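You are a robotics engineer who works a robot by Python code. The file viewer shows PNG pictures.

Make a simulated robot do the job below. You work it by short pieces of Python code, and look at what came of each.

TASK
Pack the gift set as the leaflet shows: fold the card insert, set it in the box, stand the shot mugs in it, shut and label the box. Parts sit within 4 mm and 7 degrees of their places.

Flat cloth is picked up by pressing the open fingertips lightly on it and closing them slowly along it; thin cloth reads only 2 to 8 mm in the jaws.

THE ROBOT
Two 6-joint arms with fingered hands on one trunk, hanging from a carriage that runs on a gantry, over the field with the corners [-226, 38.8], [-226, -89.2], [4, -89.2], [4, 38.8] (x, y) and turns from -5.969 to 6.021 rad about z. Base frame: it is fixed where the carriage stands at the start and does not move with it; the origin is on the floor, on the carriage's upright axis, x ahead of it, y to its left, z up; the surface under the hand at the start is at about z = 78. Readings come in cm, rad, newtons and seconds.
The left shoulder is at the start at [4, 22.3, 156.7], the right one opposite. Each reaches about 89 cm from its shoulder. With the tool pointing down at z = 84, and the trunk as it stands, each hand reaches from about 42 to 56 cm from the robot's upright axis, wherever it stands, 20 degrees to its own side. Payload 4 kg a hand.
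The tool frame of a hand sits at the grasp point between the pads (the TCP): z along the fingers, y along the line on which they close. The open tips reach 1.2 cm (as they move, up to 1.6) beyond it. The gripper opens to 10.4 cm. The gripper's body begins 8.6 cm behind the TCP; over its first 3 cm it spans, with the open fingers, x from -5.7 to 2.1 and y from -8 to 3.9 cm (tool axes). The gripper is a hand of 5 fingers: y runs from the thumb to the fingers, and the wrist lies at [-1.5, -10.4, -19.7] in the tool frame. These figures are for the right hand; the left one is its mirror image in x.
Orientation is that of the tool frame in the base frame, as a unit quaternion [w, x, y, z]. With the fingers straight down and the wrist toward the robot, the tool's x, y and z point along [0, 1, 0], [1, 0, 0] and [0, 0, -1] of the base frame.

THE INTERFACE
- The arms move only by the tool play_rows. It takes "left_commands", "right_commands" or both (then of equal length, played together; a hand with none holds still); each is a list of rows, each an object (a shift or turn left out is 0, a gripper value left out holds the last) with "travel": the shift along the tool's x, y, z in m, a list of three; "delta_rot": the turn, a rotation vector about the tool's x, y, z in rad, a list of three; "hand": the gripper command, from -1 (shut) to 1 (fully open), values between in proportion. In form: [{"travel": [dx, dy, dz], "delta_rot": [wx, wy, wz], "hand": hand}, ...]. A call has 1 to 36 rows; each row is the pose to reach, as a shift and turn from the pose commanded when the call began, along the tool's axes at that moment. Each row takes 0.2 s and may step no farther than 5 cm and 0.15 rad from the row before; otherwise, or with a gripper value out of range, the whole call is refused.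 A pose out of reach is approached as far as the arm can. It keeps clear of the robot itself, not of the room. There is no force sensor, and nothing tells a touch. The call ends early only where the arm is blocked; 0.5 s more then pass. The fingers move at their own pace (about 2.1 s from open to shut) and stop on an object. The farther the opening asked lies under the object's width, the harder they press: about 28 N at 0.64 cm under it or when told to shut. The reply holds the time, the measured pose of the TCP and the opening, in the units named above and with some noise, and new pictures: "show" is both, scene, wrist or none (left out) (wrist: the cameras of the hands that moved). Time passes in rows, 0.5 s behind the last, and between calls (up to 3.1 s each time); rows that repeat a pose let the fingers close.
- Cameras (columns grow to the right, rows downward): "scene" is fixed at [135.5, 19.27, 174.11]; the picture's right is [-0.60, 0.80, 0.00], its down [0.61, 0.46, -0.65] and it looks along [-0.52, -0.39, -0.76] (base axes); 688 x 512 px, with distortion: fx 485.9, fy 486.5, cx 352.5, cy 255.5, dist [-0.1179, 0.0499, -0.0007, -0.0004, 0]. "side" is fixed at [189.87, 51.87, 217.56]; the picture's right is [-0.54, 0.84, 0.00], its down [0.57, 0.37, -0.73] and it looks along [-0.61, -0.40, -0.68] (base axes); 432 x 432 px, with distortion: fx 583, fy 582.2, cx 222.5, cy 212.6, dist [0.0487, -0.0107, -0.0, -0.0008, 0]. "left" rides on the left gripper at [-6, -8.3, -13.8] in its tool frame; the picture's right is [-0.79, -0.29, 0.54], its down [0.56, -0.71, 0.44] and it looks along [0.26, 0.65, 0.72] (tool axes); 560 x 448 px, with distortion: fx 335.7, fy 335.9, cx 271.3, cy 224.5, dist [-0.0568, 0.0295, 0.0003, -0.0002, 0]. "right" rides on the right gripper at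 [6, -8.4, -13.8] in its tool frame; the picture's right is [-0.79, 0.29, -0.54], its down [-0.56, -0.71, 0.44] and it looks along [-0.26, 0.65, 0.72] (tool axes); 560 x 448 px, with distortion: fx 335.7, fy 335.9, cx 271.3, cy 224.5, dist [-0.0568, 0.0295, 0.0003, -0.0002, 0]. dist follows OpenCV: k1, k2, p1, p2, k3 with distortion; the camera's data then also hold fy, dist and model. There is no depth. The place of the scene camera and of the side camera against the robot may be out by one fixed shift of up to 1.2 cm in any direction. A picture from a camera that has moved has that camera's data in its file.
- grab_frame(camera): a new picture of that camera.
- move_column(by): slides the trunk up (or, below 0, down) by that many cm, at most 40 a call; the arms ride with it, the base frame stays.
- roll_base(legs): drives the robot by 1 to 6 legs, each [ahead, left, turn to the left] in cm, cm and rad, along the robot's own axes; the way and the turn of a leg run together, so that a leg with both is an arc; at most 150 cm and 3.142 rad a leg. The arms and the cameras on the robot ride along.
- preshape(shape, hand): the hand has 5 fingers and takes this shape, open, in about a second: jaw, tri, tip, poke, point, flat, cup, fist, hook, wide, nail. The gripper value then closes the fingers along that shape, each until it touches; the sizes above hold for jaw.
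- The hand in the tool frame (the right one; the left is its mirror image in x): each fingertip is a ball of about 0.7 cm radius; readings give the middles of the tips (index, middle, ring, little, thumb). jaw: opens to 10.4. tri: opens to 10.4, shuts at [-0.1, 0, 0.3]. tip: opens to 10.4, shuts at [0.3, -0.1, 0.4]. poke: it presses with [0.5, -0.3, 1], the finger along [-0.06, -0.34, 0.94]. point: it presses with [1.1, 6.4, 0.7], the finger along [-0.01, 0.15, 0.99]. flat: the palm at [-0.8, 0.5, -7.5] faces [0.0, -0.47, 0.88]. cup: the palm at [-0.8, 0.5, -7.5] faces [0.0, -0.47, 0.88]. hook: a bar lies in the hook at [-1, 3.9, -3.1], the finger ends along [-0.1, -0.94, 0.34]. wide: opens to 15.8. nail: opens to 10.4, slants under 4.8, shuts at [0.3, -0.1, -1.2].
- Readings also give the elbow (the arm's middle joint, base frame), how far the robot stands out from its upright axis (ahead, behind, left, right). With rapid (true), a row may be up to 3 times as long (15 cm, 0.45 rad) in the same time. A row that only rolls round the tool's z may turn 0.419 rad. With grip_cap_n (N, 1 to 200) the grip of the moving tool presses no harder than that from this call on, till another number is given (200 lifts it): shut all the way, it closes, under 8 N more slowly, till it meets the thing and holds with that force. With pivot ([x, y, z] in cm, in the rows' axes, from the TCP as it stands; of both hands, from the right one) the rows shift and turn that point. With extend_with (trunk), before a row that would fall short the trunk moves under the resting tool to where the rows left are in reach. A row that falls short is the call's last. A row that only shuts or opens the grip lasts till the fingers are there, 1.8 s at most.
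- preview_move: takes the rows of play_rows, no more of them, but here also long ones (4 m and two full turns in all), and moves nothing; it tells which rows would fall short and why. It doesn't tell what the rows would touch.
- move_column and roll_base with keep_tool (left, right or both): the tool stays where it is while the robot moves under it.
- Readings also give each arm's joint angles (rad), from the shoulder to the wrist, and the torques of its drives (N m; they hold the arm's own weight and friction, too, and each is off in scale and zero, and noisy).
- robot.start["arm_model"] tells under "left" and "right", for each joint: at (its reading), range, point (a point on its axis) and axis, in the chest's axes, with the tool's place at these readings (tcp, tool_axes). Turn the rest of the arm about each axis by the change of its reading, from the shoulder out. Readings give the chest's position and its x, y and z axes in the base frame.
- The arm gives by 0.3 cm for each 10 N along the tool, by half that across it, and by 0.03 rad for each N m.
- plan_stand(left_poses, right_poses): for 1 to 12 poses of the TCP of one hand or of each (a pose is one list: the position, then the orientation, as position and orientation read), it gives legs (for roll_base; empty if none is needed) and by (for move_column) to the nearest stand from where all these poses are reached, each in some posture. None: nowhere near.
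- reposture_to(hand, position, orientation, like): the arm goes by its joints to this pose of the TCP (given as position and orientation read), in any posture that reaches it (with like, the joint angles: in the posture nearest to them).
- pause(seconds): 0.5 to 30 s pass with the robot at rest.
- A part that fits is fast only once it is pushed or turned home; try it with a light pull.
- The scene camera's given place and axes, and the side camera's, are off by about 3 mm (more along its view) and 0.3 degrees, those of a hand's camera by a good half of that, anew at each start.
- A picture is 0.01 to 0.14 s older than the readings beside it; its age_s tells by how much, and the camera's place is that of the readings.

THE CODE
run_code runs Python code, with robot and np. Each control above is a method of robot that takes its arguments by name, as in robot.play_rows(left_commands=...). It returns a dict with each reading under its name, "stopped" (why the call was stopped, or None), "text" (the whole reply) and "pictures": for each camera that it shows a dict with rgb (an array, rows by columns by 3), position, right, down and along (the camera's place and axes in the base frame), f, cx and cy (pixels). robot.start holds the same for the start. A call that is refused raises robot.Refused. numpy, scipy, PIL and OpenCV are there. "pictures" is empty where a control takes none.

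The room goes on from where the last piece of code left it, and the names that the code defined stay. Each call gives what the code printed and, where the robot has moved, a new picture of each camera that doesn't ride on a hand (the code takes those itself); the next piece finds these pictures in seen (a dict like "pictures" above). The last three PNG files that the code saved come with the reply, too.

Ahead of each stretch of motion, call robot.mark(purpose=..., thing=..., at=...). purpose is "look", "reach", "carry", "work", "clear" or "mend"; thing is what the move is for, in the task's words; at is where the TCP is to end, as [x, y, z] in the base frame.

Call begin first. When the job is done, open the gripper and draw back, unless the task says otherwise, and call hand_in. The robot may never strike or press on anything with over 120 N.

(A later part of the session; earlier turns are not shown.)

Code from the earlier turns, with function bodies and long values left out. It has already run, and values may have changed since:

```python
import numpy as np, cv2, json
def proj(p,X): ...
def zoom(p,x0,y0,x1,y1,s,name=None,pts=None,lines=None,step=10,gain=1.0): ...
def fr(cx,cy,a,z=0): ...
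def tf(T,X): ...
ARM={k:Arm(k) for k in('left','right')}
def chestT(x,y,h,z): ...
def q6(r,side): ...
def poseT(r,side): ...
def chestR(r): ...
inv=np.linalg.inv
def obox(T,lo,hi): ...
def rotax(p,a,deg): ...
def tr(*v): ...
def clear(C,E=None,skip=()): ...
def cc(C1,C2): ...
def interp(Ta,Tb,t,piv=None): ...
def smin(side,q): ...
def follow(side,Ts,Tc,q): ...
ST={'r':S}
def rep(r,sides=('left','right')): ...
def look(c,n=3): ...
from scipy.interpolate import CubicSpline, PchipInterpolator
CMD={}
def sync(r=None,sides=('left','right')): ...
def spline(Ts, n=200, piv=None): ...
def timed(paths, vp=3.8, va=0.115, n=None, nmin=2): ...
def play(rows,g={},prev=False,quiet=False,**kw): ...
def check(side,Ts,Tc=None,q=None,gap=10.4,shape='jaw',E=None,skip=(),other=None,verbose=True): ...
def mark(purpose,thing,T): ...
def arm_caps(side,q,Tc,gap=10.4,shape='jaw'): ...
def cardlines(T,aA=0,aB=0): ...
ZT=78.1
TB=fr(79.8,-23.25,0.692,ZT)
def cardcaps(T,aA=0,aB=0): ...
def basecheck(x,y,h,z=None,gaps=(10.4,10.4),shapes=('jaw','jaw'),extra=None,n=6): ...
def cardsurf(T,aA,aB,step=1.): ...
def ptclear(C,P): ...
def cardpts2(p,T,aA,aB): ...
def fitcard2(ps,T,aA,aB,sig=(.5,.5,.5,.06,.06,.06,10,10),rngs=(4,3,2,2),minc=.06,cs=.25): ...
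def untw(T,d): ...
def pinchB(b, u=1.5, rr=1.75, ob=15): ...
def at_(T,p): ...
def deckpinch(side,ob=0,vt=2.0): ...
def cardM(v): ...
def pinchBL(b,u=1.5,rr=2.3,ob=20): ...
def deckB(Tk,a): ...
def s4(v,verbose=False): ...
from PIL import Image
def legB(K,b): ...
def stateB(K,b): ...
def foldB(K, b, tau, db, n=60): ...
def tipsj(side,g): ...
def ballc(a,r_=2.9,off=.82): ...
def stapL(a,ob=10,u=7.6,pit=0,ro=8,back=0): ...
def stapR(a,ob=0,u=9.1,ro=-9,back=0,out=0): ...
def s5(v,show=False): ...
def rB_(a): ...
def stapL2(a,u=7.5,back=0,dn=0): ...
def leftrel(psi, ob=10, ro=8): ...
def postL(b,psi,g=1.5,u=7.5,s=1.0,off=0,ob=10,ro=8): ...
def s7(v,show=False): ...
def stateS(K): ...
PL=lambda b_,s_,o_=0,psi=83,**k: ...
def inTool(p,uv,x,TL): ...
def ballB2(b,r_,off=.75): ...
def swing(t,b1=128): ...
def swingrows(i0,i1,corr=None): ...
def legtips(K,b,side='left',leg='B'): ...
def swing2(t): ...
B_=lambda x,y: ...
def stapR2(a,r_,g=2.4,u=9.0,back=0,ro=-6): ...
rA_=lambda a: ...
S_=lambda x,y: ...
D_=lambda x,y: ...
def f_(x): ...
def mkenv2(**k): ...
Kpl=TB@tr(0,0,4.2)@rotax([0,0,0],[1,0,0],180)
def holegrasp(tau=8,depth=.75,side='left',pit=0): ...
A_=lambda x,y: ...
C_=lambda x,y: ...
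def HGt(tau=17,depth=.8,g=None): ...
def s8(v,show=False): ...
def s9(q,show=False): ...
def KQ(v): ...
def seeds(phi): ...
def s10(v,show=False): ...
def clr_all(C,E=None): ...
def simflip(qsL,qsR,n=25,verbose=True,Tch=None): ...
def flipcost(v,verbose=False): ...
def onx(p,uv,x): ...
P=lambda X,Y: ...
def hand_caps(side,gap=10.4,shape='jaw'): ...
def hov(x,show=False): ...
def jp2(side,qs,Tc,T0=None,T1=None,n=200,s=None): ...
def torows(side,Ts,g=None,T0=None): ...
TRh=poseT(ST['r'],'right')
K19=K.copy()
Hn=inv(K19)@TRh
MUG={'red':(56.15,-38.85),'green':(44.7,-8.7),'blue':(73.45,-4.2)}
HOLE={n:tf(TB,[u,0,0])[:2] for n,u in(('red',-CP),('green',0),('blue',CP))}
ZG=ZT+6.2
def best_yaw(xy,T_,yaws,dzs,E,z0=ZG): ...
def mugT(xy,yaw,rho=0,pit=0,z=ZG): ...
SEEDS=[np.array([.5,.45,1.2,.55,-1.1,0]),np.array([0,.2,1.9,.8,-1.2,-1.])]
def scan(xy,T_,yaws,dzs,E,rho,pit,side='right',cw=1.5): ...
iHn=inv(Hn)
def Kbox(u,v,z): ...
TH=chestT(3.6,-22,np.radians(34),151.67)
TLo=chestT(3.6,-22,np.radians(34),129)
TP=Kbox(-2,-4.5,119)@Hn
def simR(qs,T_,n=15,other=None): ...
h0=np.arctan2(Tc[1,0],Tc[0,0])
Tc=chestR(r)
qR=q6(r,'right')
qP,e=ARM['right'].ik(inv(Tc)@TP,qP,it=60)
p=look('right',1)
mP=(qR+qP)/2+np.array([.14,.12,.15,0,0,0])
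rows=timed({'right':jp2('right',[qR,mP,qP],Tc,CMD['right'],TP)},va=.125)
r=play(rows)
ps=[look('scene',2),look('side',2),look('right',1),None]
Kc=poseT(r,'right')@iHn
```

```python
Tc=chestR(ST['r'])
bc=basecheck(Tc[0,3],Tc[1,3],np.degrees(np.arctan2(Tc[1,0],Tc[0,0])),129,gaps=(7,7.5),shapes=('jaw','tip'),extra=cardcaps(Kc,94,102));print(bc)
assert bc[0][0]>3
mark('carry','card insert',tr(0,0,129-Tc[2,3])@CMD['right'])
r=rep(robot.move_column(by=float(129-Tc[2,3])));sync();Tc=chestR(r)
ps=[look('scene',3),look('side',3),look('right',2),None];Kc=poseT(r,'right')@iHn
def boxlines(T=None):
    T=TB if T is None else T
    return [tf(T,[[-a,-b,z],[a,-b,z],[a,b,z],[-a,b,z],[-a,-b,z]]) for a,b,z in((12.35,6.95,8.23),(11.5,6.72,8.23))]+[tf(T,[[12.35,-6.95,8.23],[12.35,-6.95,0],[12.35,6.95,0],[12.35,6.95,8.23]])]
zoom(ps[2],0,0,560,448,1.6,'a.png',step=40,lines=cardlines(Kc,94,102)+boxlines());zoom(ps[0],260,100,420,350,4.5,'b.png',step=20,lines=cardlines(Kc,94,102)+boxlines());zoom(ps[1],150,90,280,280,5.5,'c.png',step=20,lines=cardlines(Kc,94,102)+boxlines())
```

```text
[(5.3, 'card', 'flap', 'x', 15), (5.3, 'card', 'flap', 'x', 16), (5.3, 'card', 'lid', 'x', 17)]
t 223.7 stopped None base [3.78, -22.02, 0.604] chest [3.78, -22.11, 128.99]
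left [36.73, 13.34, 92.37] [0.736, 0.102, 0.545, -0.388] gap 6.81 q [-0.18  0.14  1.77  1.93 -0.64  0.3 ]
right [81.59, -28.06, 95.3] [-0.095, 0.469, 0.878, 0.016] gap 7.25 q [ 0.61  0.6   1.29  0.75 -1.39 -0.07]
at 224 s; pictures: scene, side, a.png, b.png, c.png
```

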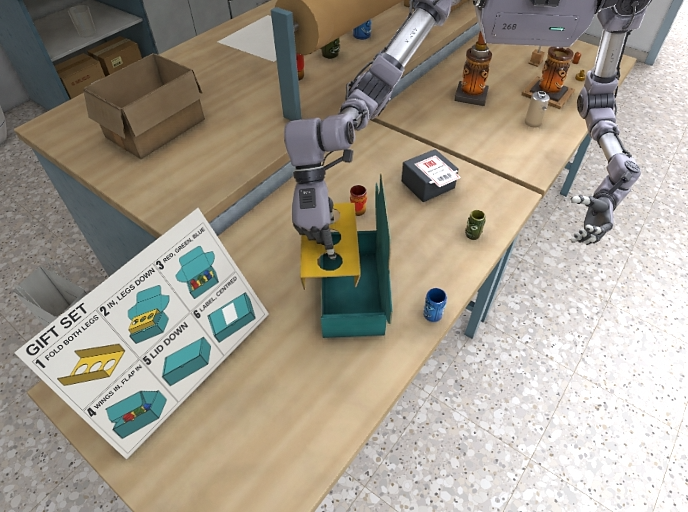

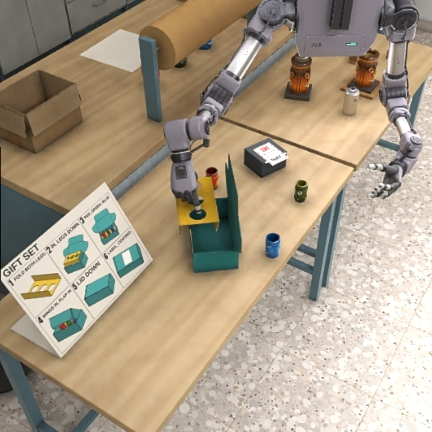

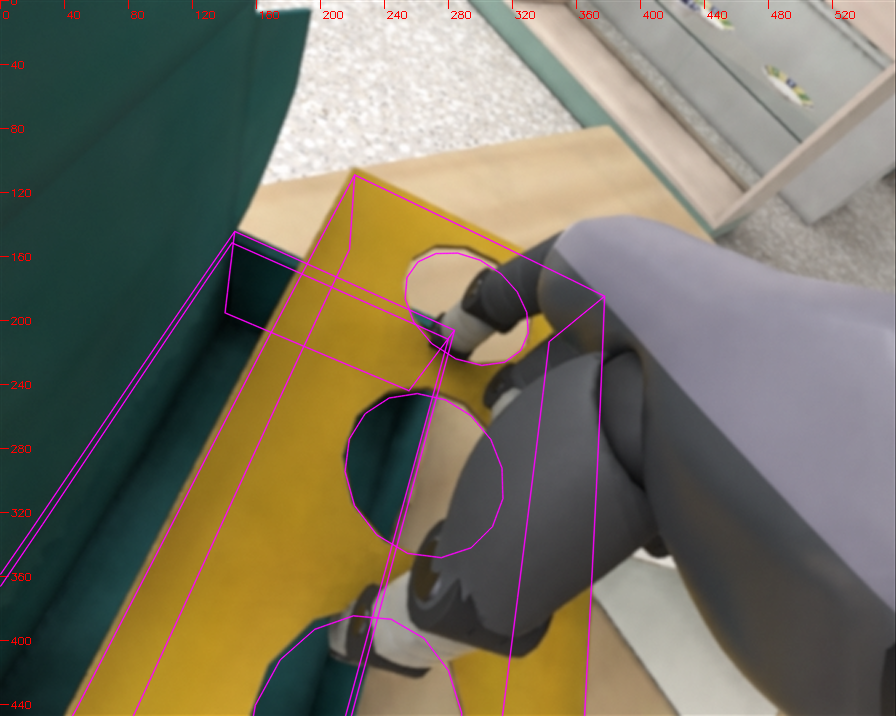

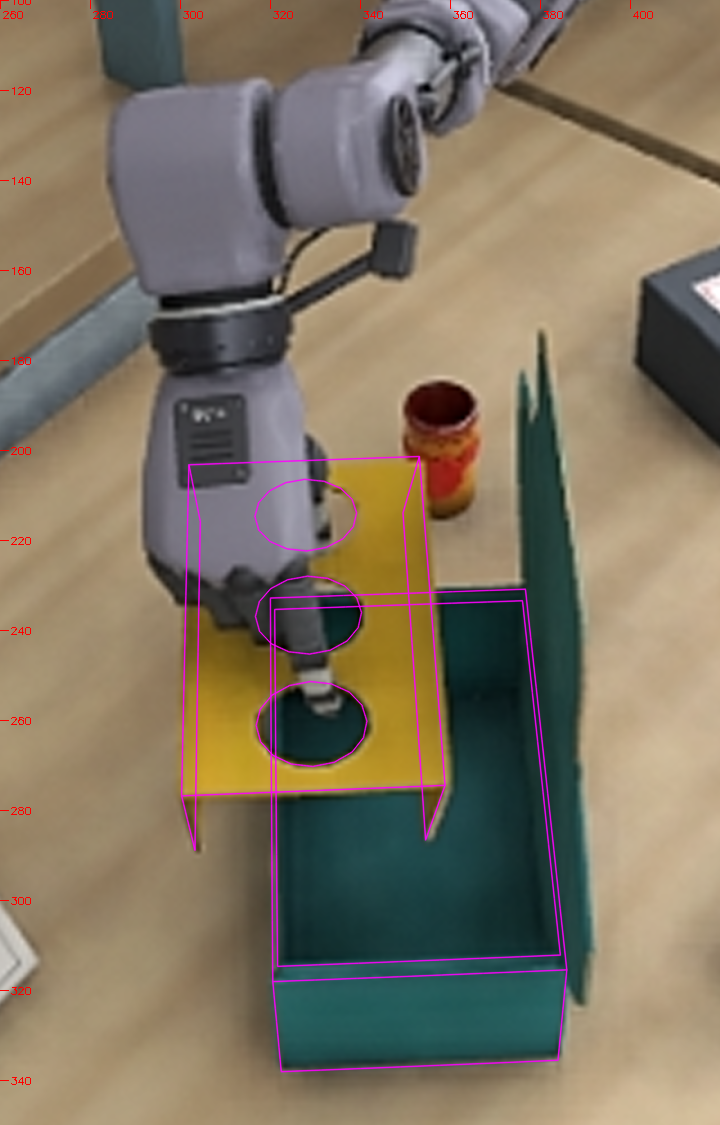

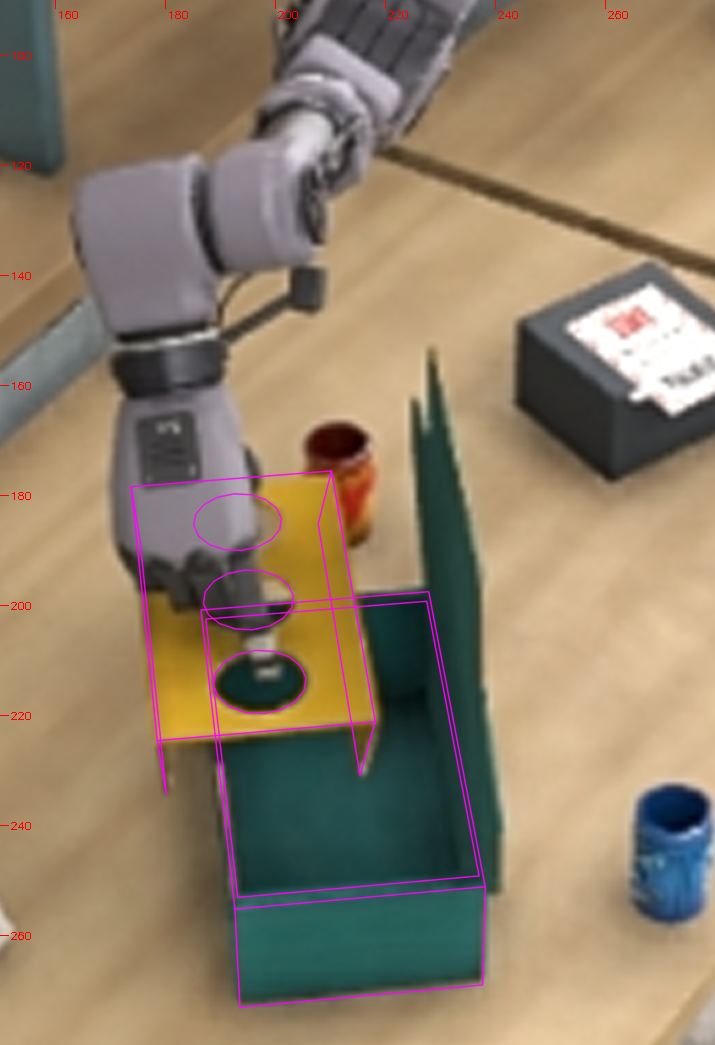

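```python
keys=[CMD['right']]+[Kbox(*k)@Hn for k in[(-.5,-1.1,93.3),(0,-.1,91.4),(0,0,89),(0,0,86.3)]]
rows=timed({'right':spline(keys)},vp=1.5)
Q=check('right',rows['right'],gap=7.5,shape='tip');print([tf(inv(TB),(T@iHn)[:3,3]).round(1).tolist() for T in rows['right']])
mark('carry','card insert',Kbox(0,0,82.35)@Hn)
r=play(rows);print(r['right_fingertips'])
ps=[look('scene',4),look('side',4),look('right',2),None];Kc=poseT(r,'right')@iHn
zoom(ps[2],0,0,560,448,2,'a.png',step=40,lines=cardlines(Kc,94,102)[:1]+boxlines()[1:2],gain=1.4);zoom(ps[0],290,130,410,345,5.5,'b.png',step=20,gain=1.2);zoom(ps[1],160,110,260,280,6.5,'c.png',step=20,gain=1.2)
```

```text
right n 11 ikerr 0.02 margin 0.62 smin 7.8 maxstep 0.03 clear (0.6, 'wristA', 'flap', 8) other None qend [ 0.56  0.43  1.14  0.62 -1.18 -0.13]
[[-1.6, -4.3, 18.1], [-1.3, -3.4, 17.5], [-1.0, -2.4, 16.7], [-0.7, -1.5, 15.7], [-0.3, -0.8, 14.7], [-0.0, -0.2, 13.6], [0.0, -0.0, 12.3], [0.0, -0.0, 11.0], [-0.0, 0.0, 9.7], [-0.0, 0.0, 8.6], [-0.0, 0.0, 8.2]]
t 226.4 stopped None base [3.77, -22.02, 0.604] chest [3.77, -22.11, 129.03]
right [79.7, -23.18, 85.2] [-0.097, 0.472, 0.876, 0.014] gap 7.24 q [ 0.56  0.43  1.14  0.62 -1.19 -0.12]
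right meas-cmd [-0.24  0.19  0.03] [-0.12  0.16 -0.07]
[[0.91, 4.11, 0.4], [-1.01, -0.23, -5.9], [-2.76, -0.48, -6.42], [-4.26, -0.66, -7.02], [-0.06, -4.61, 0.32]]
at 226 s; pictures: scene, side, a.png, b.png, c.png
```

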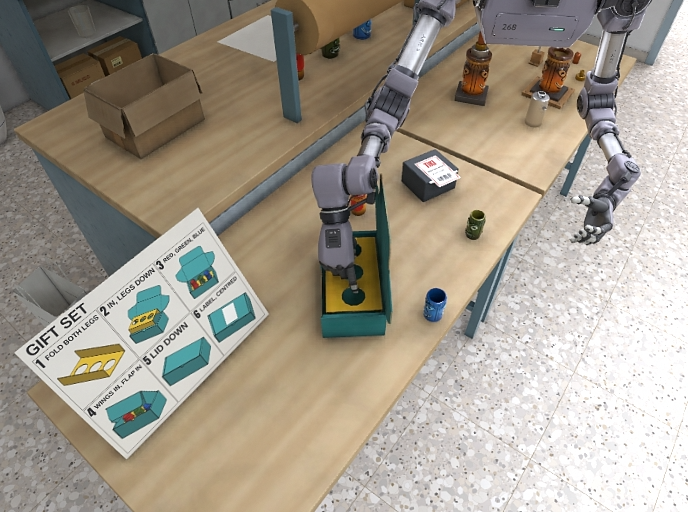

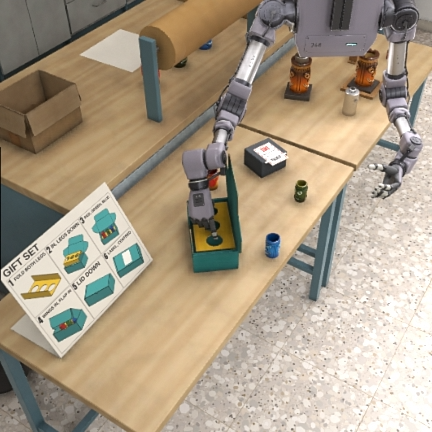

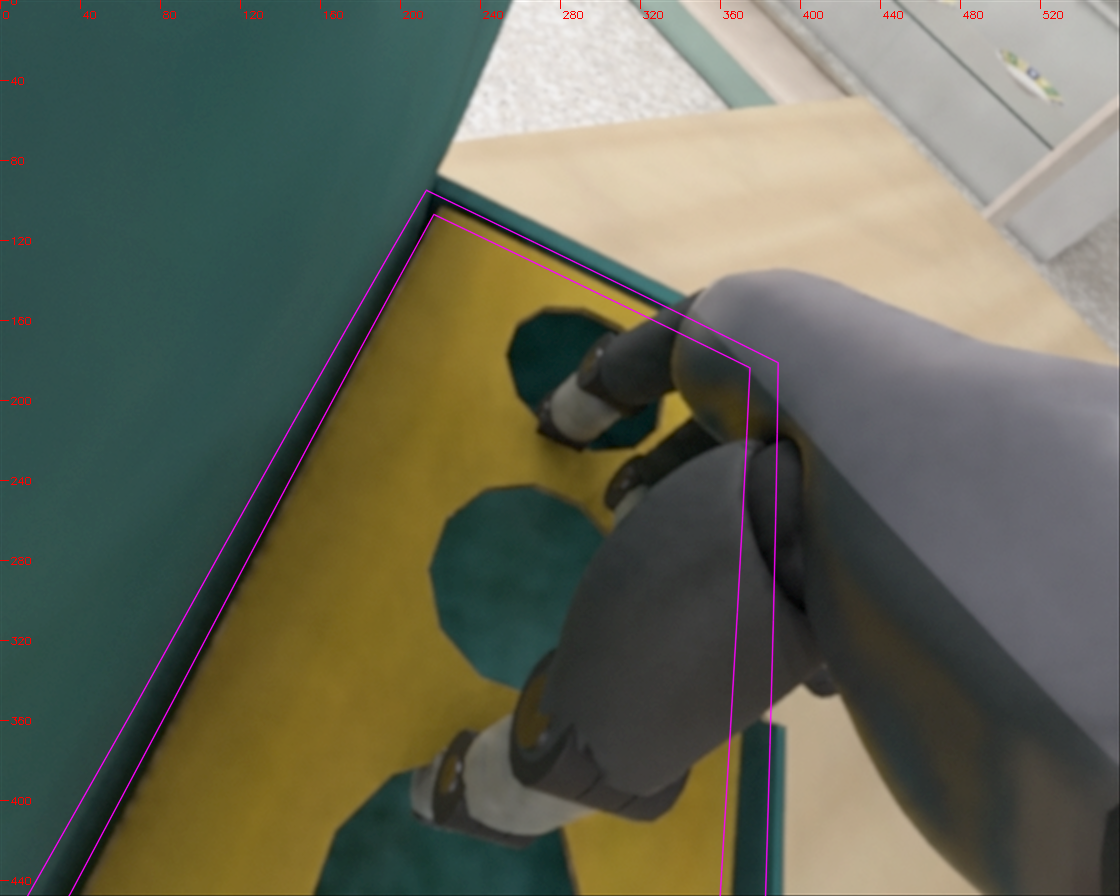

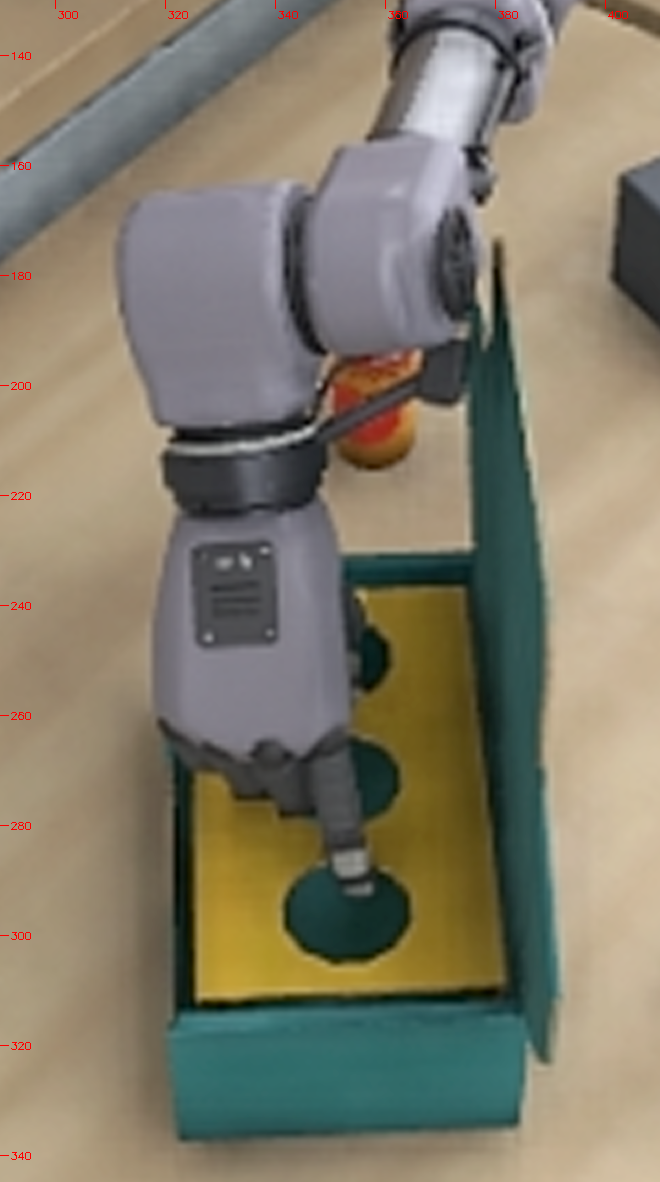

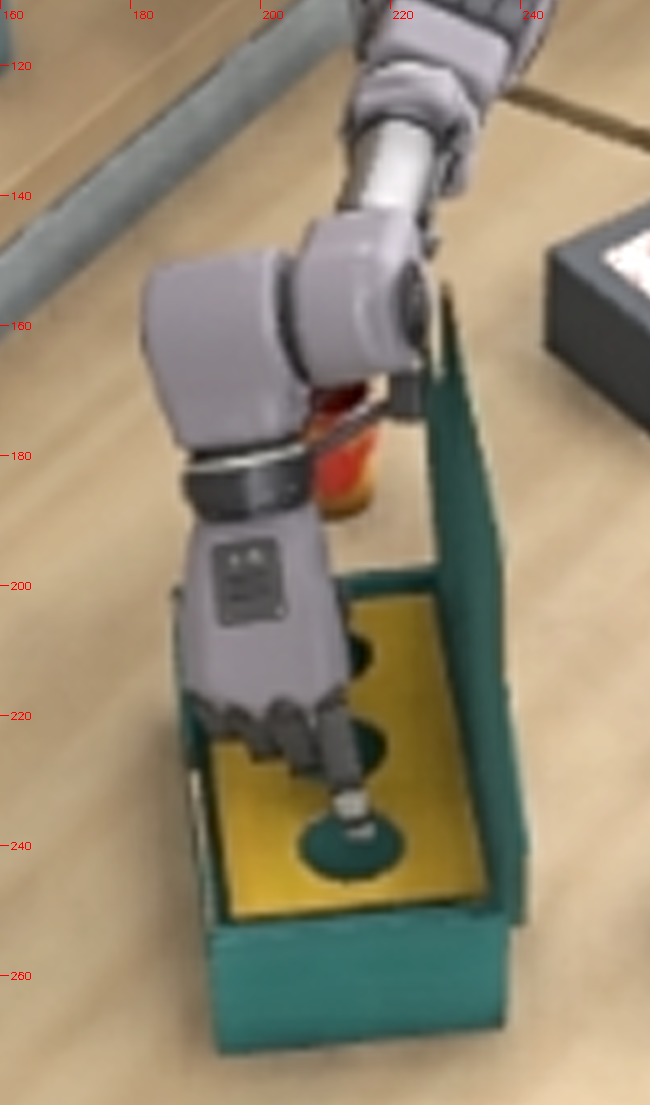

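```python
def orthoB(p,z,u0=-14,u1=14,v0=-9,v1=9,s=32,T=None,gain=1.3,lines=None):
    T=TB if T is None else T
    U,V=np.meshgrid(np.arange(u0,u1,1/s),np.arange(v1,v0,-1/s));P=tf(T,np.c_[U.ravel(),V.ravel(),np.full(U.size,z)])
    uv=proj(p,P).reshape(*U.shape,2).astype(np.float32);im=cv2.remap(p['rgb'],uv[...,0],uv[...,1],cv2.INTER_CUBIC)
    im=np.ascontiguousarray((255*(im/255.)**(1/gain)).astype(np.uint8))
    for u in range(int(np.ceil(u0)),int(u1)+1):
        X=int((u-u0)*s);cv2.line(im,(X,0),(X,8 if u%2 else 14),(255,0,0),1)
        if u%2==0:cv2.putText(im,str(u),(X+2,24),0,.35,(255,0,0),1)
    for v in range(int(np.ceil(v0)),int(v1)+1):
        Y=int((v1-v)*s);cv2.line(im,(0,Y),(8 if v%2 else 14,Y),(255,0,0),1)
        if v%2==0:cv2.putText(im,str(v),(16,Y+4),0,.35,(255,0,0),1)
    for ln in lines or []:
        q=tf(inv(T),np.array(ln));cv2.polylines(im,[np.int32(np.c_[(q[:,0]-u0)*s,(v1-q[:,1])*s]*16)],False,(255,0,255),1,cv2.LINE_AA,4)
    return im
Image.fromarray(orthoB(ps[0],8.27,s=40)).save('a.png');Image.fromarray(orthoB(ps[1],8.27,s=40)).save('b.png');Image.fromarray(orthoB(ps[2],8.27,s=40,gain=1.7)).save('c.png')
print(inv(Kpl)@Kc)
```

```text
[[ 1.   -0.   -0.   -0.06]
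 [ 0.    1.   -0.   -0.3 ]
 [ 0.    0.    1.   -4.03]
 [ 0.    0.    0.    1.  ]]
at 226 s; pictures: a.png, b.png, c.png
```

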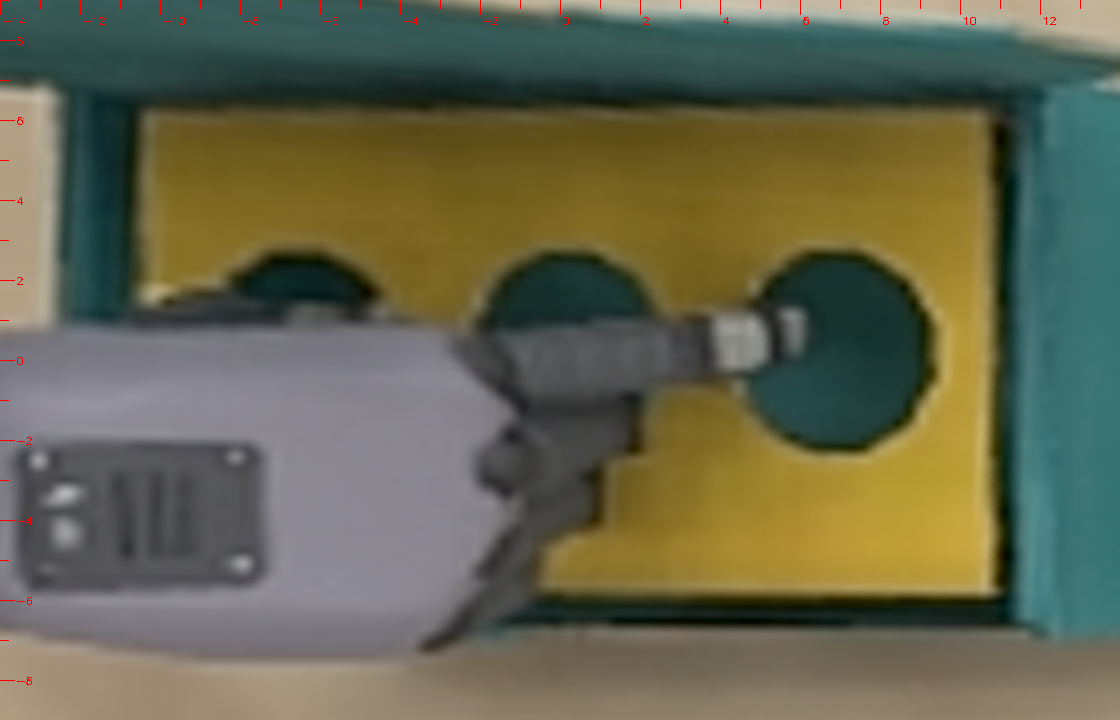

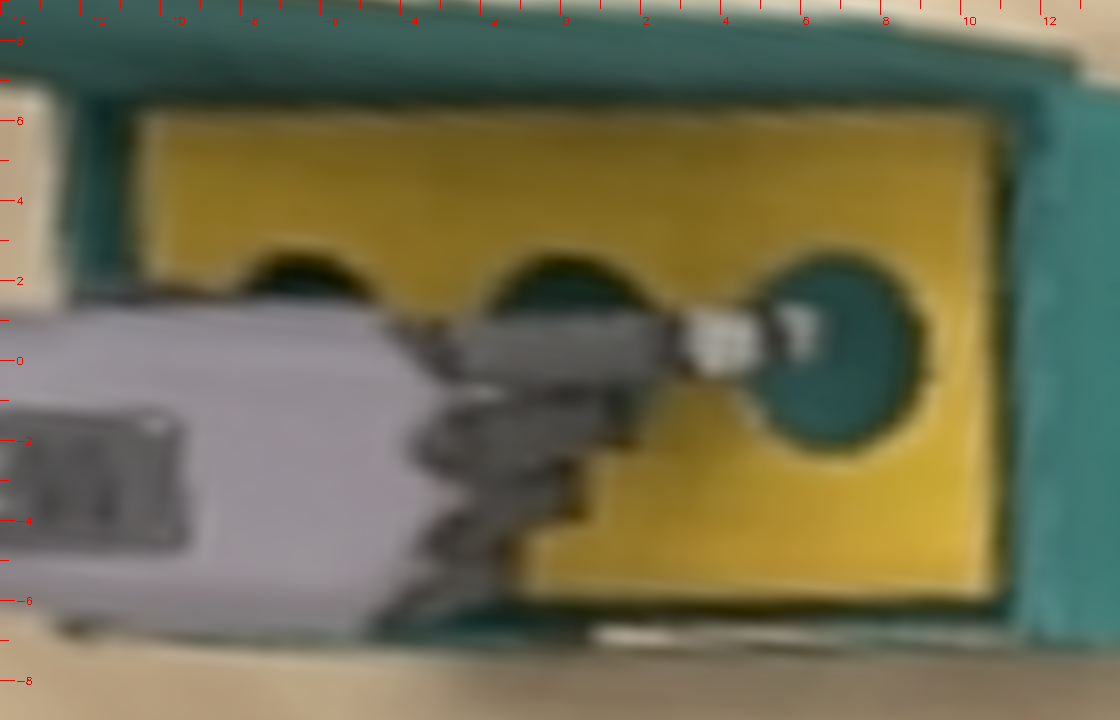

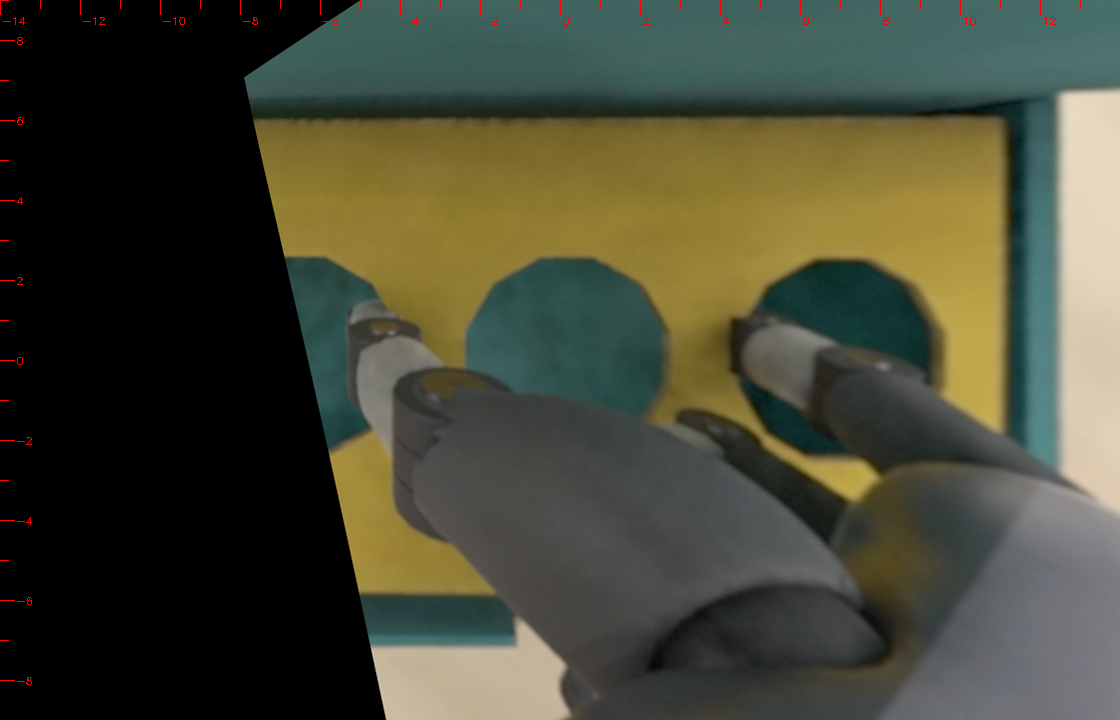

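```python
ub=TB[:3,0];vb=TB[:3,1];UP=np.array([0,0,1.])
c0=(CMD['right']@iHn)[:3,3]
def low(du,dv,dz,ang): return tr(*(ub*du+vb*dv+UP*dz))@rotax(c0,ub,-ang)@CMD['right']
print('lean check',(rotax([0,0,0],ub,-2.5)[:3,:3]@UP)@vb)
rows=[low(-.1,0,-.7,.9),low(-.22,0,-1.7,1.9),low(-.3,0,-2.6,2.4),low(-.3,0,-3.3,2.4),low(-.3,0,-3.75,2.4),low(-.3,0,-3.95,2.4)]
r=play({'right':rows});print(r['right_fingertips'])
ps=[look('scene',4),look('side',4),look('right',2),None];Kc=poseT(r,'right')@iHn;print(inv(Kpl)@Kc)
zoom(ps[0],290,130,410,345,5.5,'a.png',step=20,gain=1.2)
Image.fromarray(np.vstack([orthoB(ps[0],4.35,s=30,lines=cardlines(Kpl)[:1]+cardlines(Kpl)[3:]),orthoB(ps[2],4.35,s=30,gain=1.7,lines=cardlines(Kpl)[:1]+cardlines(Kpl)[3:])])).save('b.png')
zoom(ps[2],0,0,560,448,2,'c.png',step=40,gain=1.6)
```

```text
lean check 0.04361938736533601
t 228.0 stopped None base [3.77, -22.02, 0.604] chest [3.79, -22.13, 129.03]
right [79.77, -23.53, 81.32] [-0.077, 0.473, 0.877, 0.006] gap 7.26 q [ 0.55  0.4   1.05  0.57 -1.08 -0.17]
right meas-cmd [0.03 0.07 0.09] [-0.17  0.1  -0.07]
[[0.89, 4.0, 0.52], [-1.01, -0.23, -5.9], [-2.76, -0.48, -6.42], [-4.26, -0.66, -7.02], [-0.05, -4.57, 0.25]]
[[ 1.   -0.   -0.   -0.22]
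 [ 0.    1.    0.04 -0.04]
 [ 0.   -0.04  1.   -0.14]
 [ 0.    0.    0.    1.  ]]
at 228 s; pictures: scene, side, a.png, b.png, c.png
```

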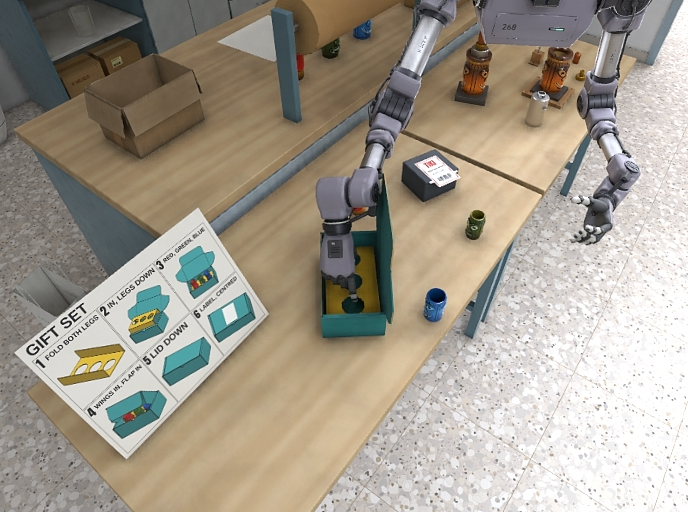

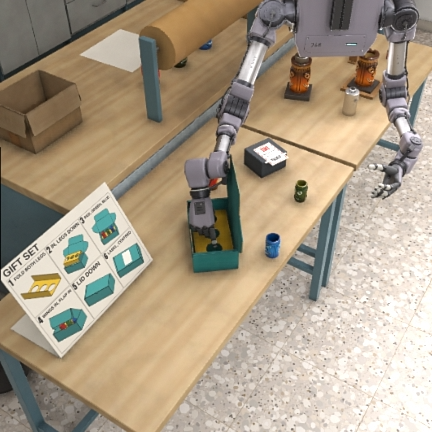

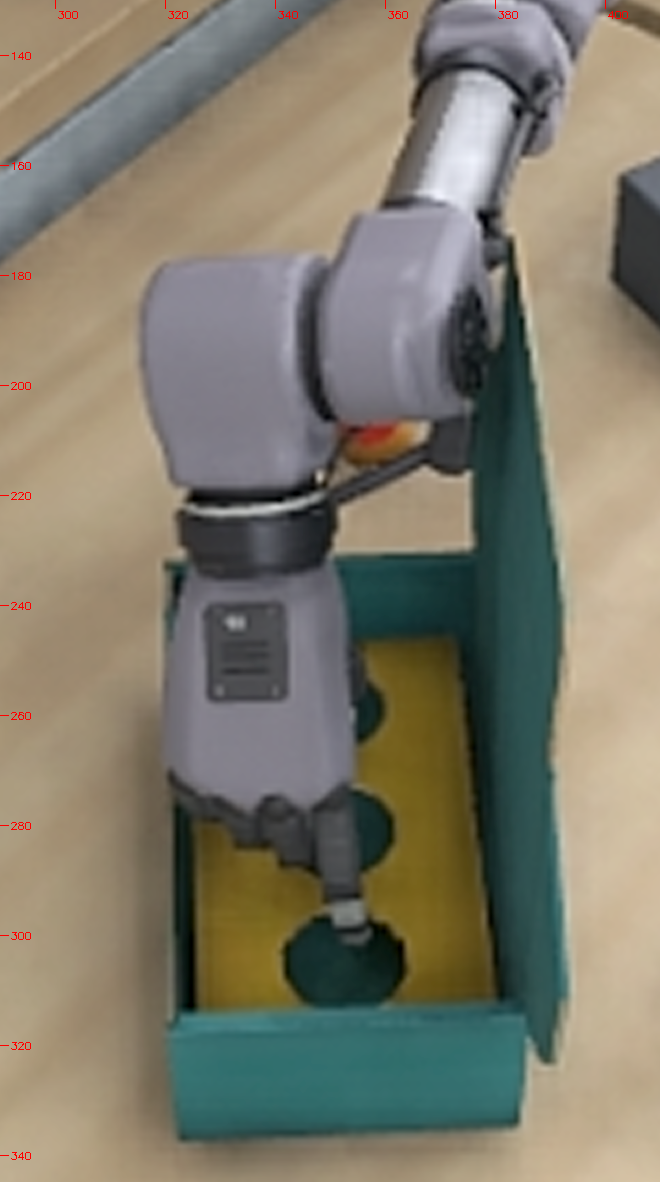

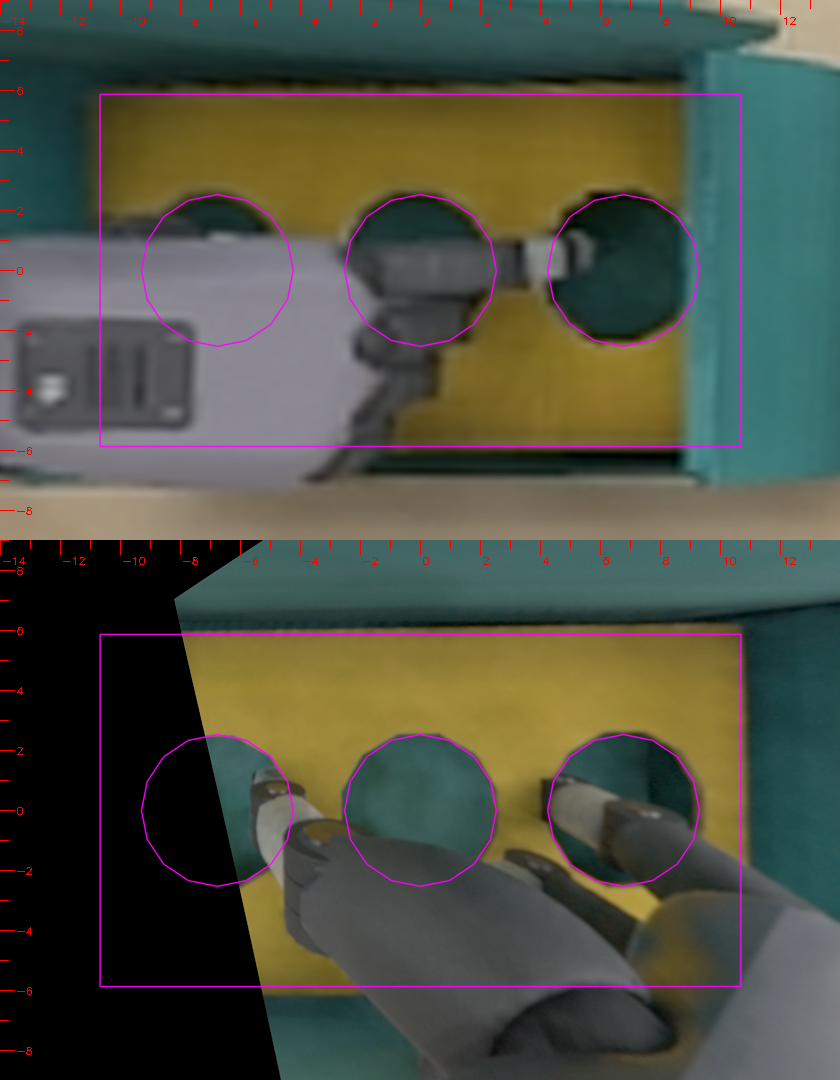

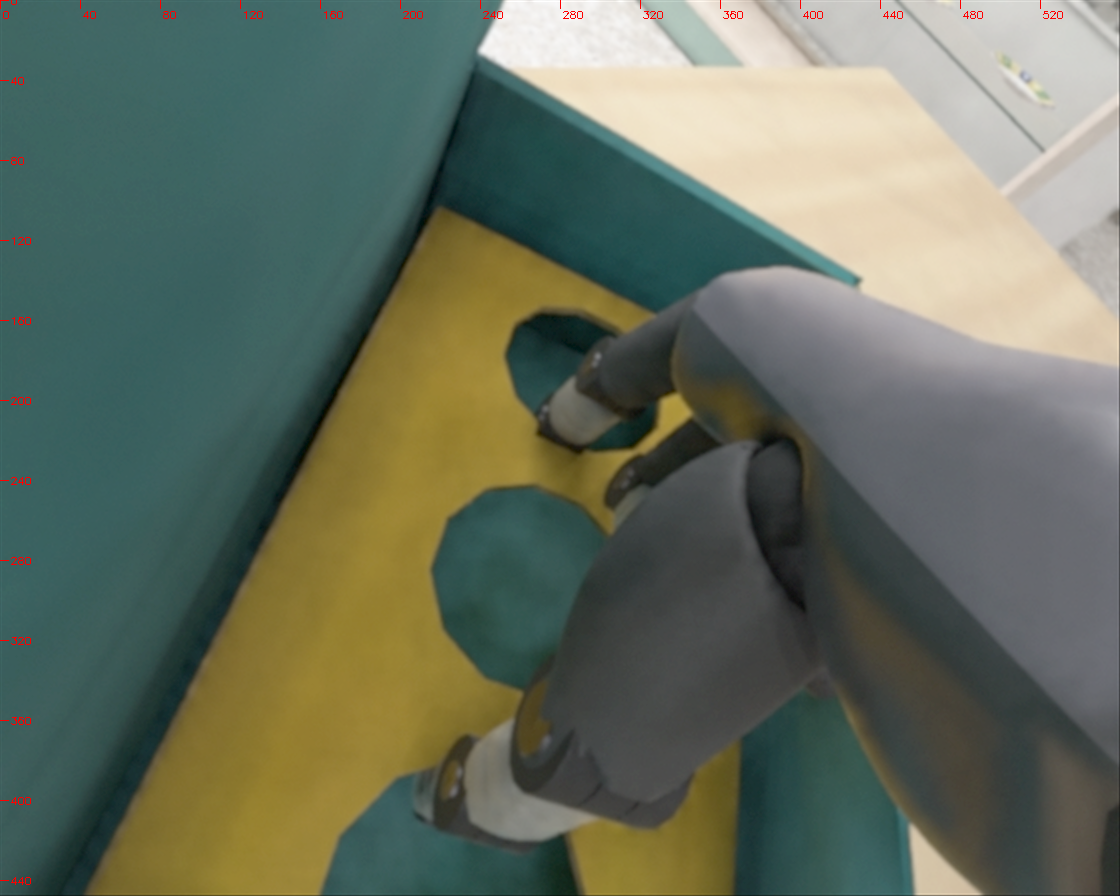

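```python
Tc=chestR(ST['r'])
def envM(placed=(),table=()):
    E=mkenv2(mugs=False);E['deck']=obox(TB,[-10.7,-6,0],[10.7,6,4.35])
    for n in placed:
        for k in(0,1):E[n+str(k)]=obox(fr(*HOLE[n],0.692+k*np.pi/4,ZT),[-2.0,-2.0,0],[2.0,2.0,7.55])
    for n in table:E[n]=obox(tr(*MUG[n],ZT),[-2.1,-2.1,0],[2.1,2.1,7.4])
    return E
def scan2(xy,T_,yaws,dzs,E,rho,pit,z,cw=1.5,gap=5.8):
    out=[];iT=inv(T_);q=SEEDS[0];side='right'
    for yw in yaws:
        Ts=[tr(0,0,dz)@mugT(xy,yw,rho,pit,z) for dz in dzs]
        q,e=ARM[side].ik(iT@Ts[0],q,it=30)
        if e>.1:q=SEEDS[0];continue
        Q=follow(side,Ts,T_,q)
        if Q is None:continue
        m=min(ARM[side].margin(v) for v in Q);s=min(smin(side,v) for v in Q)
        if min(m/.25,s/4.5)<.45:continue
        c=min(clear(arm_caps(side,v,T_,gap,'tri'),E,skip=[('f0','deck'),('f1','deck'),('th','deck')])[0] for v in Q)
        out.append((round(float(min(m/.25,s/4.5,c[0]/cw)),2),yw,round(float(m),2),round(float(s),1),c,Q[-1].round(1).tolist()))
    return max(out,key=lambda o:o[0]) if out else (-9,)
o=[]
for rho in(-30,-20,-10,0,10):
  for pit in(0,7,14):
    b=scan2(HOLE['red'],Tc,range(60,141,10),(9,4,0),envM(),rho,pit,ZG+.2)
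    if b[0]<.4:continue
    a=scan2(MUG['red'],Tc,range(-40,61,10),(9,0),envM(),rho,pit,ZG,cw=4,gap=8);o.append((min(a[0],b[0]),rho,pit,a,b))
for x in sorted(o,key=lambda x:-x[0])[:8]:print(x)
```

```text
(0.93, -20, 7, (1.09, -10, 0.27, 6.9, (4.5, 'palm', 'wingN2'), [-0.3, 0.2, 2.0, -0.6, -1.4, 0.7]), (0.93, 120, 0.43, 5.8, (1.4, 'th', 'wallN'), [0.5, 0.6, 1.1, 1.4, -1.5, -1.8]))
(0.93, -10, 7, (0.93, -20, 0.23, 6.0, (4.9, 'th', 'table'), [-0.3, 0.2, 2.1, -0.5, -1.5, 1.0]), (1.07, 110, 0.38, 5.6, (1.6, 'f0', 'lid'), [0.6, 0.6, 1.1, 1.3, -1.5, -1.6]))
(0.84, -20, 0, (0.84, 0, 0.21, 5.2, (4.1, 'palm', 'wingN2'), [-0.3, 0.3, 2.1, -0.4, -1.5, 0.6]), (0.87, 130, 0.27, 5.7, (1.3, 'f1', 'lid'), [0.6, 0.6, 1.1, 1.2, -1.6, -2.0]))
(0.8, 0, 7, (0.8, -30, 0.2, 5.3, (4.9, 'th', 'table'), [-0.3, 0.3, 2.1, -0.5, -1.5, 1.2]), (1.0, 100, 0.34, 4.8, (1.5, 'th', 'wallN'), [0.6, 0.6, 1.0, 1.2, -1.6, -1.4]))
(0.73, -30, 0, (0.85, 10, 0.24, 6.4, (3.4, 'f0', 'wingN2'), [-0.3, 0.2, 2.0, -0.5, -1.4, 0.3]), (0.73, 130, 0.48, 6.6, (1.1, 'f0', 'wallN'), [0.4, 0.7, 1.2, 1.4, -1.5, -2.0]))
(0.73, 0, 14, (1.07, -40, 0.27, 7.6, (4.3, 'th', 'table'), [-0.3, 0.1, 2.0, -0.7, -1.5, 1.3]), (0.73, 100, 0.38, 3.7, (1.1, 'th', 'wallN'), [0.7, 0.6, 0.8, 1.4, -1.6, -1.5]))
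(0.71, 10, 7, (0.71, -40, 0.18, 5.1, (4.9, 'th', 'table'), [-0.4, 0.3, 2.1, -0.5, -1.4, 1.5]), (0.76, 90, 0.32, 3.4, (1.2, 'th', 'wallN'), [0.7, 0.6, 0.8, 1.2, -1.6, -1.3]))
(0.68, -10, 0, (0.68, -10, 0.17, 4.0, (5.0, 'elbow', 'roll'), [-0.3, 0.4, 2.1, -0.3, -1.5, 0.9]), (0.73, 120, 0.21, 5.3, (1.1, 'f0', 'lid'), [0.6, 0.5, 1.0, 1.1, -1.7, -1.8]))
at 228 s; pictures: none, as the robot has not moved
```

```python
for n,placed,yp,yq in(('red',(),range(10,71,10),range(-50,41,10)),('green',('red',),range(50,141,10),range(20,161,10)),('blue',('red','green'),range(40,141,10),range(-20,121,20))):
  o=[]
  for rho in(-30,-20,-10,0,10,20):
    for pit in(0,7,14):
      b=scan2(HOLE[n],Tc,yp,(9,4,0),envM(placed),rho,pit,ZG+.2,cw=1.2)
      if b[0]<.4:continue
      a=scan2(MUG[n],Tc,yq,(9,0),envM(),rho,pit,ZG,cw=4,gap=8);o.append((min(a[0],b[0]),rho,pit,a,b))
  print(n)
  for x in sorted(o,key=lambda x:-x[0])[:5]:print(x)
```

```text
red
(0.5, 20, 0, (0.52, -50, 0.13, 4.0, (2.7, 'elbow', 'roll'), [-0.4, 0.3, 2.1, -0.4, -1.4, 1.8]), (0.5, 70, 0.38, 4.3, (0.6, 'th', 'wallN'), [0.7, 0.6, 0.9, 1.2, -1.5, -0.9]))
(0.42, 10, 0, (0.55, -40, 0.14, 3.6, (2.5, 'elbow', 'roll'), [-0.4, 0.4, 2.1, -0.3, -1.5, 1.5]), (0.42, 70, 0.48, 6.7, (0.5, 'th', 'wallN'), [0.5, 0.6, 1.2, 1.1, -1.4, -0.8]))
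green
(1.02, -30, 14, (1.02, 140, 0.26, 6.8, (4.1, 'cam', 'printer'), [-0.1, 0.1, 2.0, 1.1, -1.6, -1.7]), (1.08, 110, 0.73, 5.0, (1.3, 'th', 'front'), [0.6, 0.6, 1.0, 1.5, -1.2, -1.9]))
(0.97, -20, 14, (0.97, 130, 0.24, 6.5, (4.3, 'th', 'table'), [-0.0, 0.1, 2.0, 1.0, -1.6, -1.5]), (1.0, 100, 0.69, 5.2, (1.2, 'th', 'red0'), [0.6, 0.6, 1.0, 1.3, -1.2, -1.7]))
(0.75, -10, 14, (0.85, 110, 0.21, 5.9, (4.3, 'th', 'table'), [-0.1, -0.0, 2.1, 0.8, -1.6, -1.2]), (0.75, 90, 0.66, 4.8, (0.9, 'th', 'red0'), [0.6, 0.5, 0.9, 1.3, -1.2, -1.4]))
(0.73, -30, 7, (0.73, 140, 0.18, 5.9, (4.8, 'th', 'table'), [-0.1, 0.0, 2.1, 0.9, -1.6, -1.7]), (0.91, 120, 0.53, 4.1, (1.4, 'f0', 'lid'), [0.7, 0.5, 0.8, 1.3, -1.4, -2.1]))
(0.51, 0, 7, (0.51, 90, 0.13, 5.5, (4.9, 'th', 'table'), [-0.1, -0.2, 2.1, 0.5, -1.6, -0.9]), (0.58, 80, 0.55, 4.4, (0.7, 'th', 'red0'), [0.7, 0.5, 0.9, 1.1, -1.3, -1.2]))
blue
(0.58, -30, 7, (1.2, 80, 0.38, 8.8, (4.8, 'th', 'table'), [0.4, -0.0, 1.3, 0.2, -0.9, -1.0]), (0.58, 100, 0.74, 4.1, (0.7, 'f0', 'lid'), [0.7, 0.4, 0.8, 1.1, -1.1, -1.8]))
(0.58, -30, 14, (1.04, 60, 0.26, 6.3, (4.2, 'th', 'table'), [0.4, -0.1, 1.3, -0.2, -0.7, -0.5]), (0.58, 100, 0.61, 2.6, (0.7, 'th', 'green0'), [0.8, 0.5, 0.6, 1.3, -1.1, -1.9]))
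(0.5, -20, 7, (1.23, 60, 0.32, 8.7, (4.9, 'th', 'table'), [0.5, -0.1, 1.3, -0.0, -0.9, -0.5]), (0.5, 90, 0.65, 3.3, (0.6, 'th', 'green0'), [0.8, 0.4, 0.7, 1.0, -1.1, -1.6]))
at 228 s; pictures: none, as the robot has not moved
```

```python
RHO,PIT=-15,7
T0=CMD['right'].copy()
Tpre=tr(0,0,8)@mugT(MUG['red'],-15,RHO,PIT)
up1=tr(*(UP*2.6))@T0
up2=tr(*(UP*7.5-vb*.9-ub*.6))@rotax(T0[:3,3],ub,2)@T0
mid=interp(up2,Tpre,.45);mid[:3,3]+=UP*3.2-vb*3.2
path=timed({'right':spline([T0,up1,up2,mid,Tpre])},vp=3.2)['right']
Q=check('right',path,gap=10.4,shape='tip',E=envM(table=('red',)),skip=[('f0','deck'),('th','deck')])
E_=envM(table=('red',))
for T,q in zip(path,Q):print(tf(inv(TB),T[:3,3]).round(1),clear(arm_caps('right',q,Tc,10.4,'tip'),E_,skip=[('f0','deck'),('th','deck')])[:2])
```

```text
right n 14 ikerr 0.02 margin 0.28 smin 5.5 maxstep 0.18 clear (-0.2, 'wristA', 'flap', 0) other None qend [-0.19  0.25  2.24 -0.52 -1.72  0.71]
[-0.3 -0.2  4.2] [(-0.2, 'wristA', 'flap'), (0.0, 'fc', 'front')]
[-0.3 -0.3  6.8] [(-0.1, 'wristA', 'flap'), (0.7, 'cam', 'lid')]
[-0.7 -0.9  9.8] [(1.3, 'wristA', 'flap'), (3.3, 'cam', 'lid')]
[-2.2 -1.7 12.2] [(1.8, 'cam', 'flap'), (4.5, 'th', 'wallN')]
[-4.8 -2.3 13.7] [(1.4, 'cam', 'flap'), (4.8, 'th', 'wallN')]
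[-7.7 -2.5 14.7] [(2.0, 'cam', 'flap'), (5.8, 'th', 'wallN')]
[-10.6  -2.6  15.3] [(3.6, 'cam', 'flap'), (5.5, 'th', 'wingN0')]
[-13.6  -2.3  15.6] [(4.7, 'th', 'wingN1'), (4.8, 'th', 'wingN2')]
[-16.5  -1.6  15.6] [(3.9, 'th', 'wingN2'), (4.5, 'th', 'wingN1')]
[-19.5  -0.8  15.5] [(4.3, 'th', 'wingN2'), (5.4, 'th', 'wingN1')]
[-22.4   0.3  15.3] [(5.7, 'th', 'wingN2'), (6.5, 'f0', 'wingN1')]
[-25.1   1.6  15. ] [(6.0, 'f0', 'wingN2'), (6.1, 'th', 'red')]
[-27.3   2.7  14.7] [(6.1, 'th', 'red'), (6.2, 'f0', 'wingN2')]
[-28.    3.2  14.5] [(6.3, 'th', 'red'), (6.4, 'f0', 'wingN2')]
at 228 s; pictures: none, as the robot has not moved
```

```python
up2=tr(*(UP*7.5-vb*1.5-ub*.6))@rotax(T0[:3,3],ub,3)@T0
mid=interp(up2,Tpre,.42);mid[:3,3]+=UP*3.2-vb*4.6
path=timed({'right':spline([T0,up1,up2,mid,Tpre])},vp=3.4)['right']
Q=check('right',path[2:],gap=10.4,shape='tip',E=E_)
mark('clear','card insert',up2)
r=play({'right':[T0.copy()]},g={'right':1.0});print(r['right_fingertips'])
mark('reach','red shot mug',mugT(MUG['red'],-15,RHO,PIT))
r=play({'right':path},g={'right':1.0})
r=rep(robot.preshape(shape='tri',hand='right'),['right']);print(r['right_fingertips'])
ps=[look('scene',4),look('side',4),look('right',3),None]
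def muglines(xy,z0=ZT,r=2.2,h=7.3):
    t=np.linspace(0,2*np.pi,25);return [np.c_[xy[0]+r*np.cos(t),xy[1]+r*np.sin(t),np.full(25,z)] for z in(z0,z0+h)]
zoom(ps[2],0,0,560,448,2,'a.png',step=40,lines=muglines(MUG['red']))
Image.fromarray(np.vstack([orthoB(ps[k],4.35,s=30,lines=cardlines(Kpl)[:1]+cardlines(Kpl)[3:]) for k in(0,1)])).save('b.png')
```

```text
right n 12 ikerr 0.01 margin 0.28 smin 5.3 maxstep 0.20 clear (2.3, 'cam', 'flap', 0) other None qend [-0.19  0.25  2.24 -0.52 -1.72  0.71]
t 233.1 stopped None base [3.77, -22.02, 0.604] chest [3.77, -22.12, 129.03]
right [79.59, -23.51, 81.17] [-0.078, 0.474, 0.877, 0.007] gap 9.77 q [ 0.55  0.4   1.05  0.57 -1.08 -0.17]
right meas-cmd [-0.15  0.09 -0.06] [-0.02  0.15 -0.18]
[[1.1, 5.74, 0.35], [-0.99, -0.44, -4.71], [-2.6, -0.69, -5.51], [-4.2, -0.97, -6.2], [0.04, -5.95, 0.04]]
t 236.4 stopped None base [3.78, -22.02, 0.604] chest [3.78, -22.11, 129.03]
right [56.01, -38.65, 92.6] [0.125, 0.791, 0.596, -0.066] gap 9.77 q [-0.19  0.25  2.24 -0.51 -1.73  0.71]
right meas-cmd [-0.15  0.01 -0.01] [ 0.26  0.1  -0.09]
t 237.5 stopped None base [3.77, -22.02, 0.604] chest [3.78, -22.12, 129.03]
right [56.04, -38.62, 92.57] [0.124, 0.79, 0.596, -0.067] gap 9.37 q [-0.18  0.25  2.24 -0.51 -1.73  0.71]
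[[1.07, 5.67, 0.43], [-0.99, 5.21, 0.51], [-2.6, -0.69, -5.51], [-4.2, -0.97, -6.2], [0.04, -5.95, 0.04]]
at 241 s; pictures: scene, side, a.png, b.png
```

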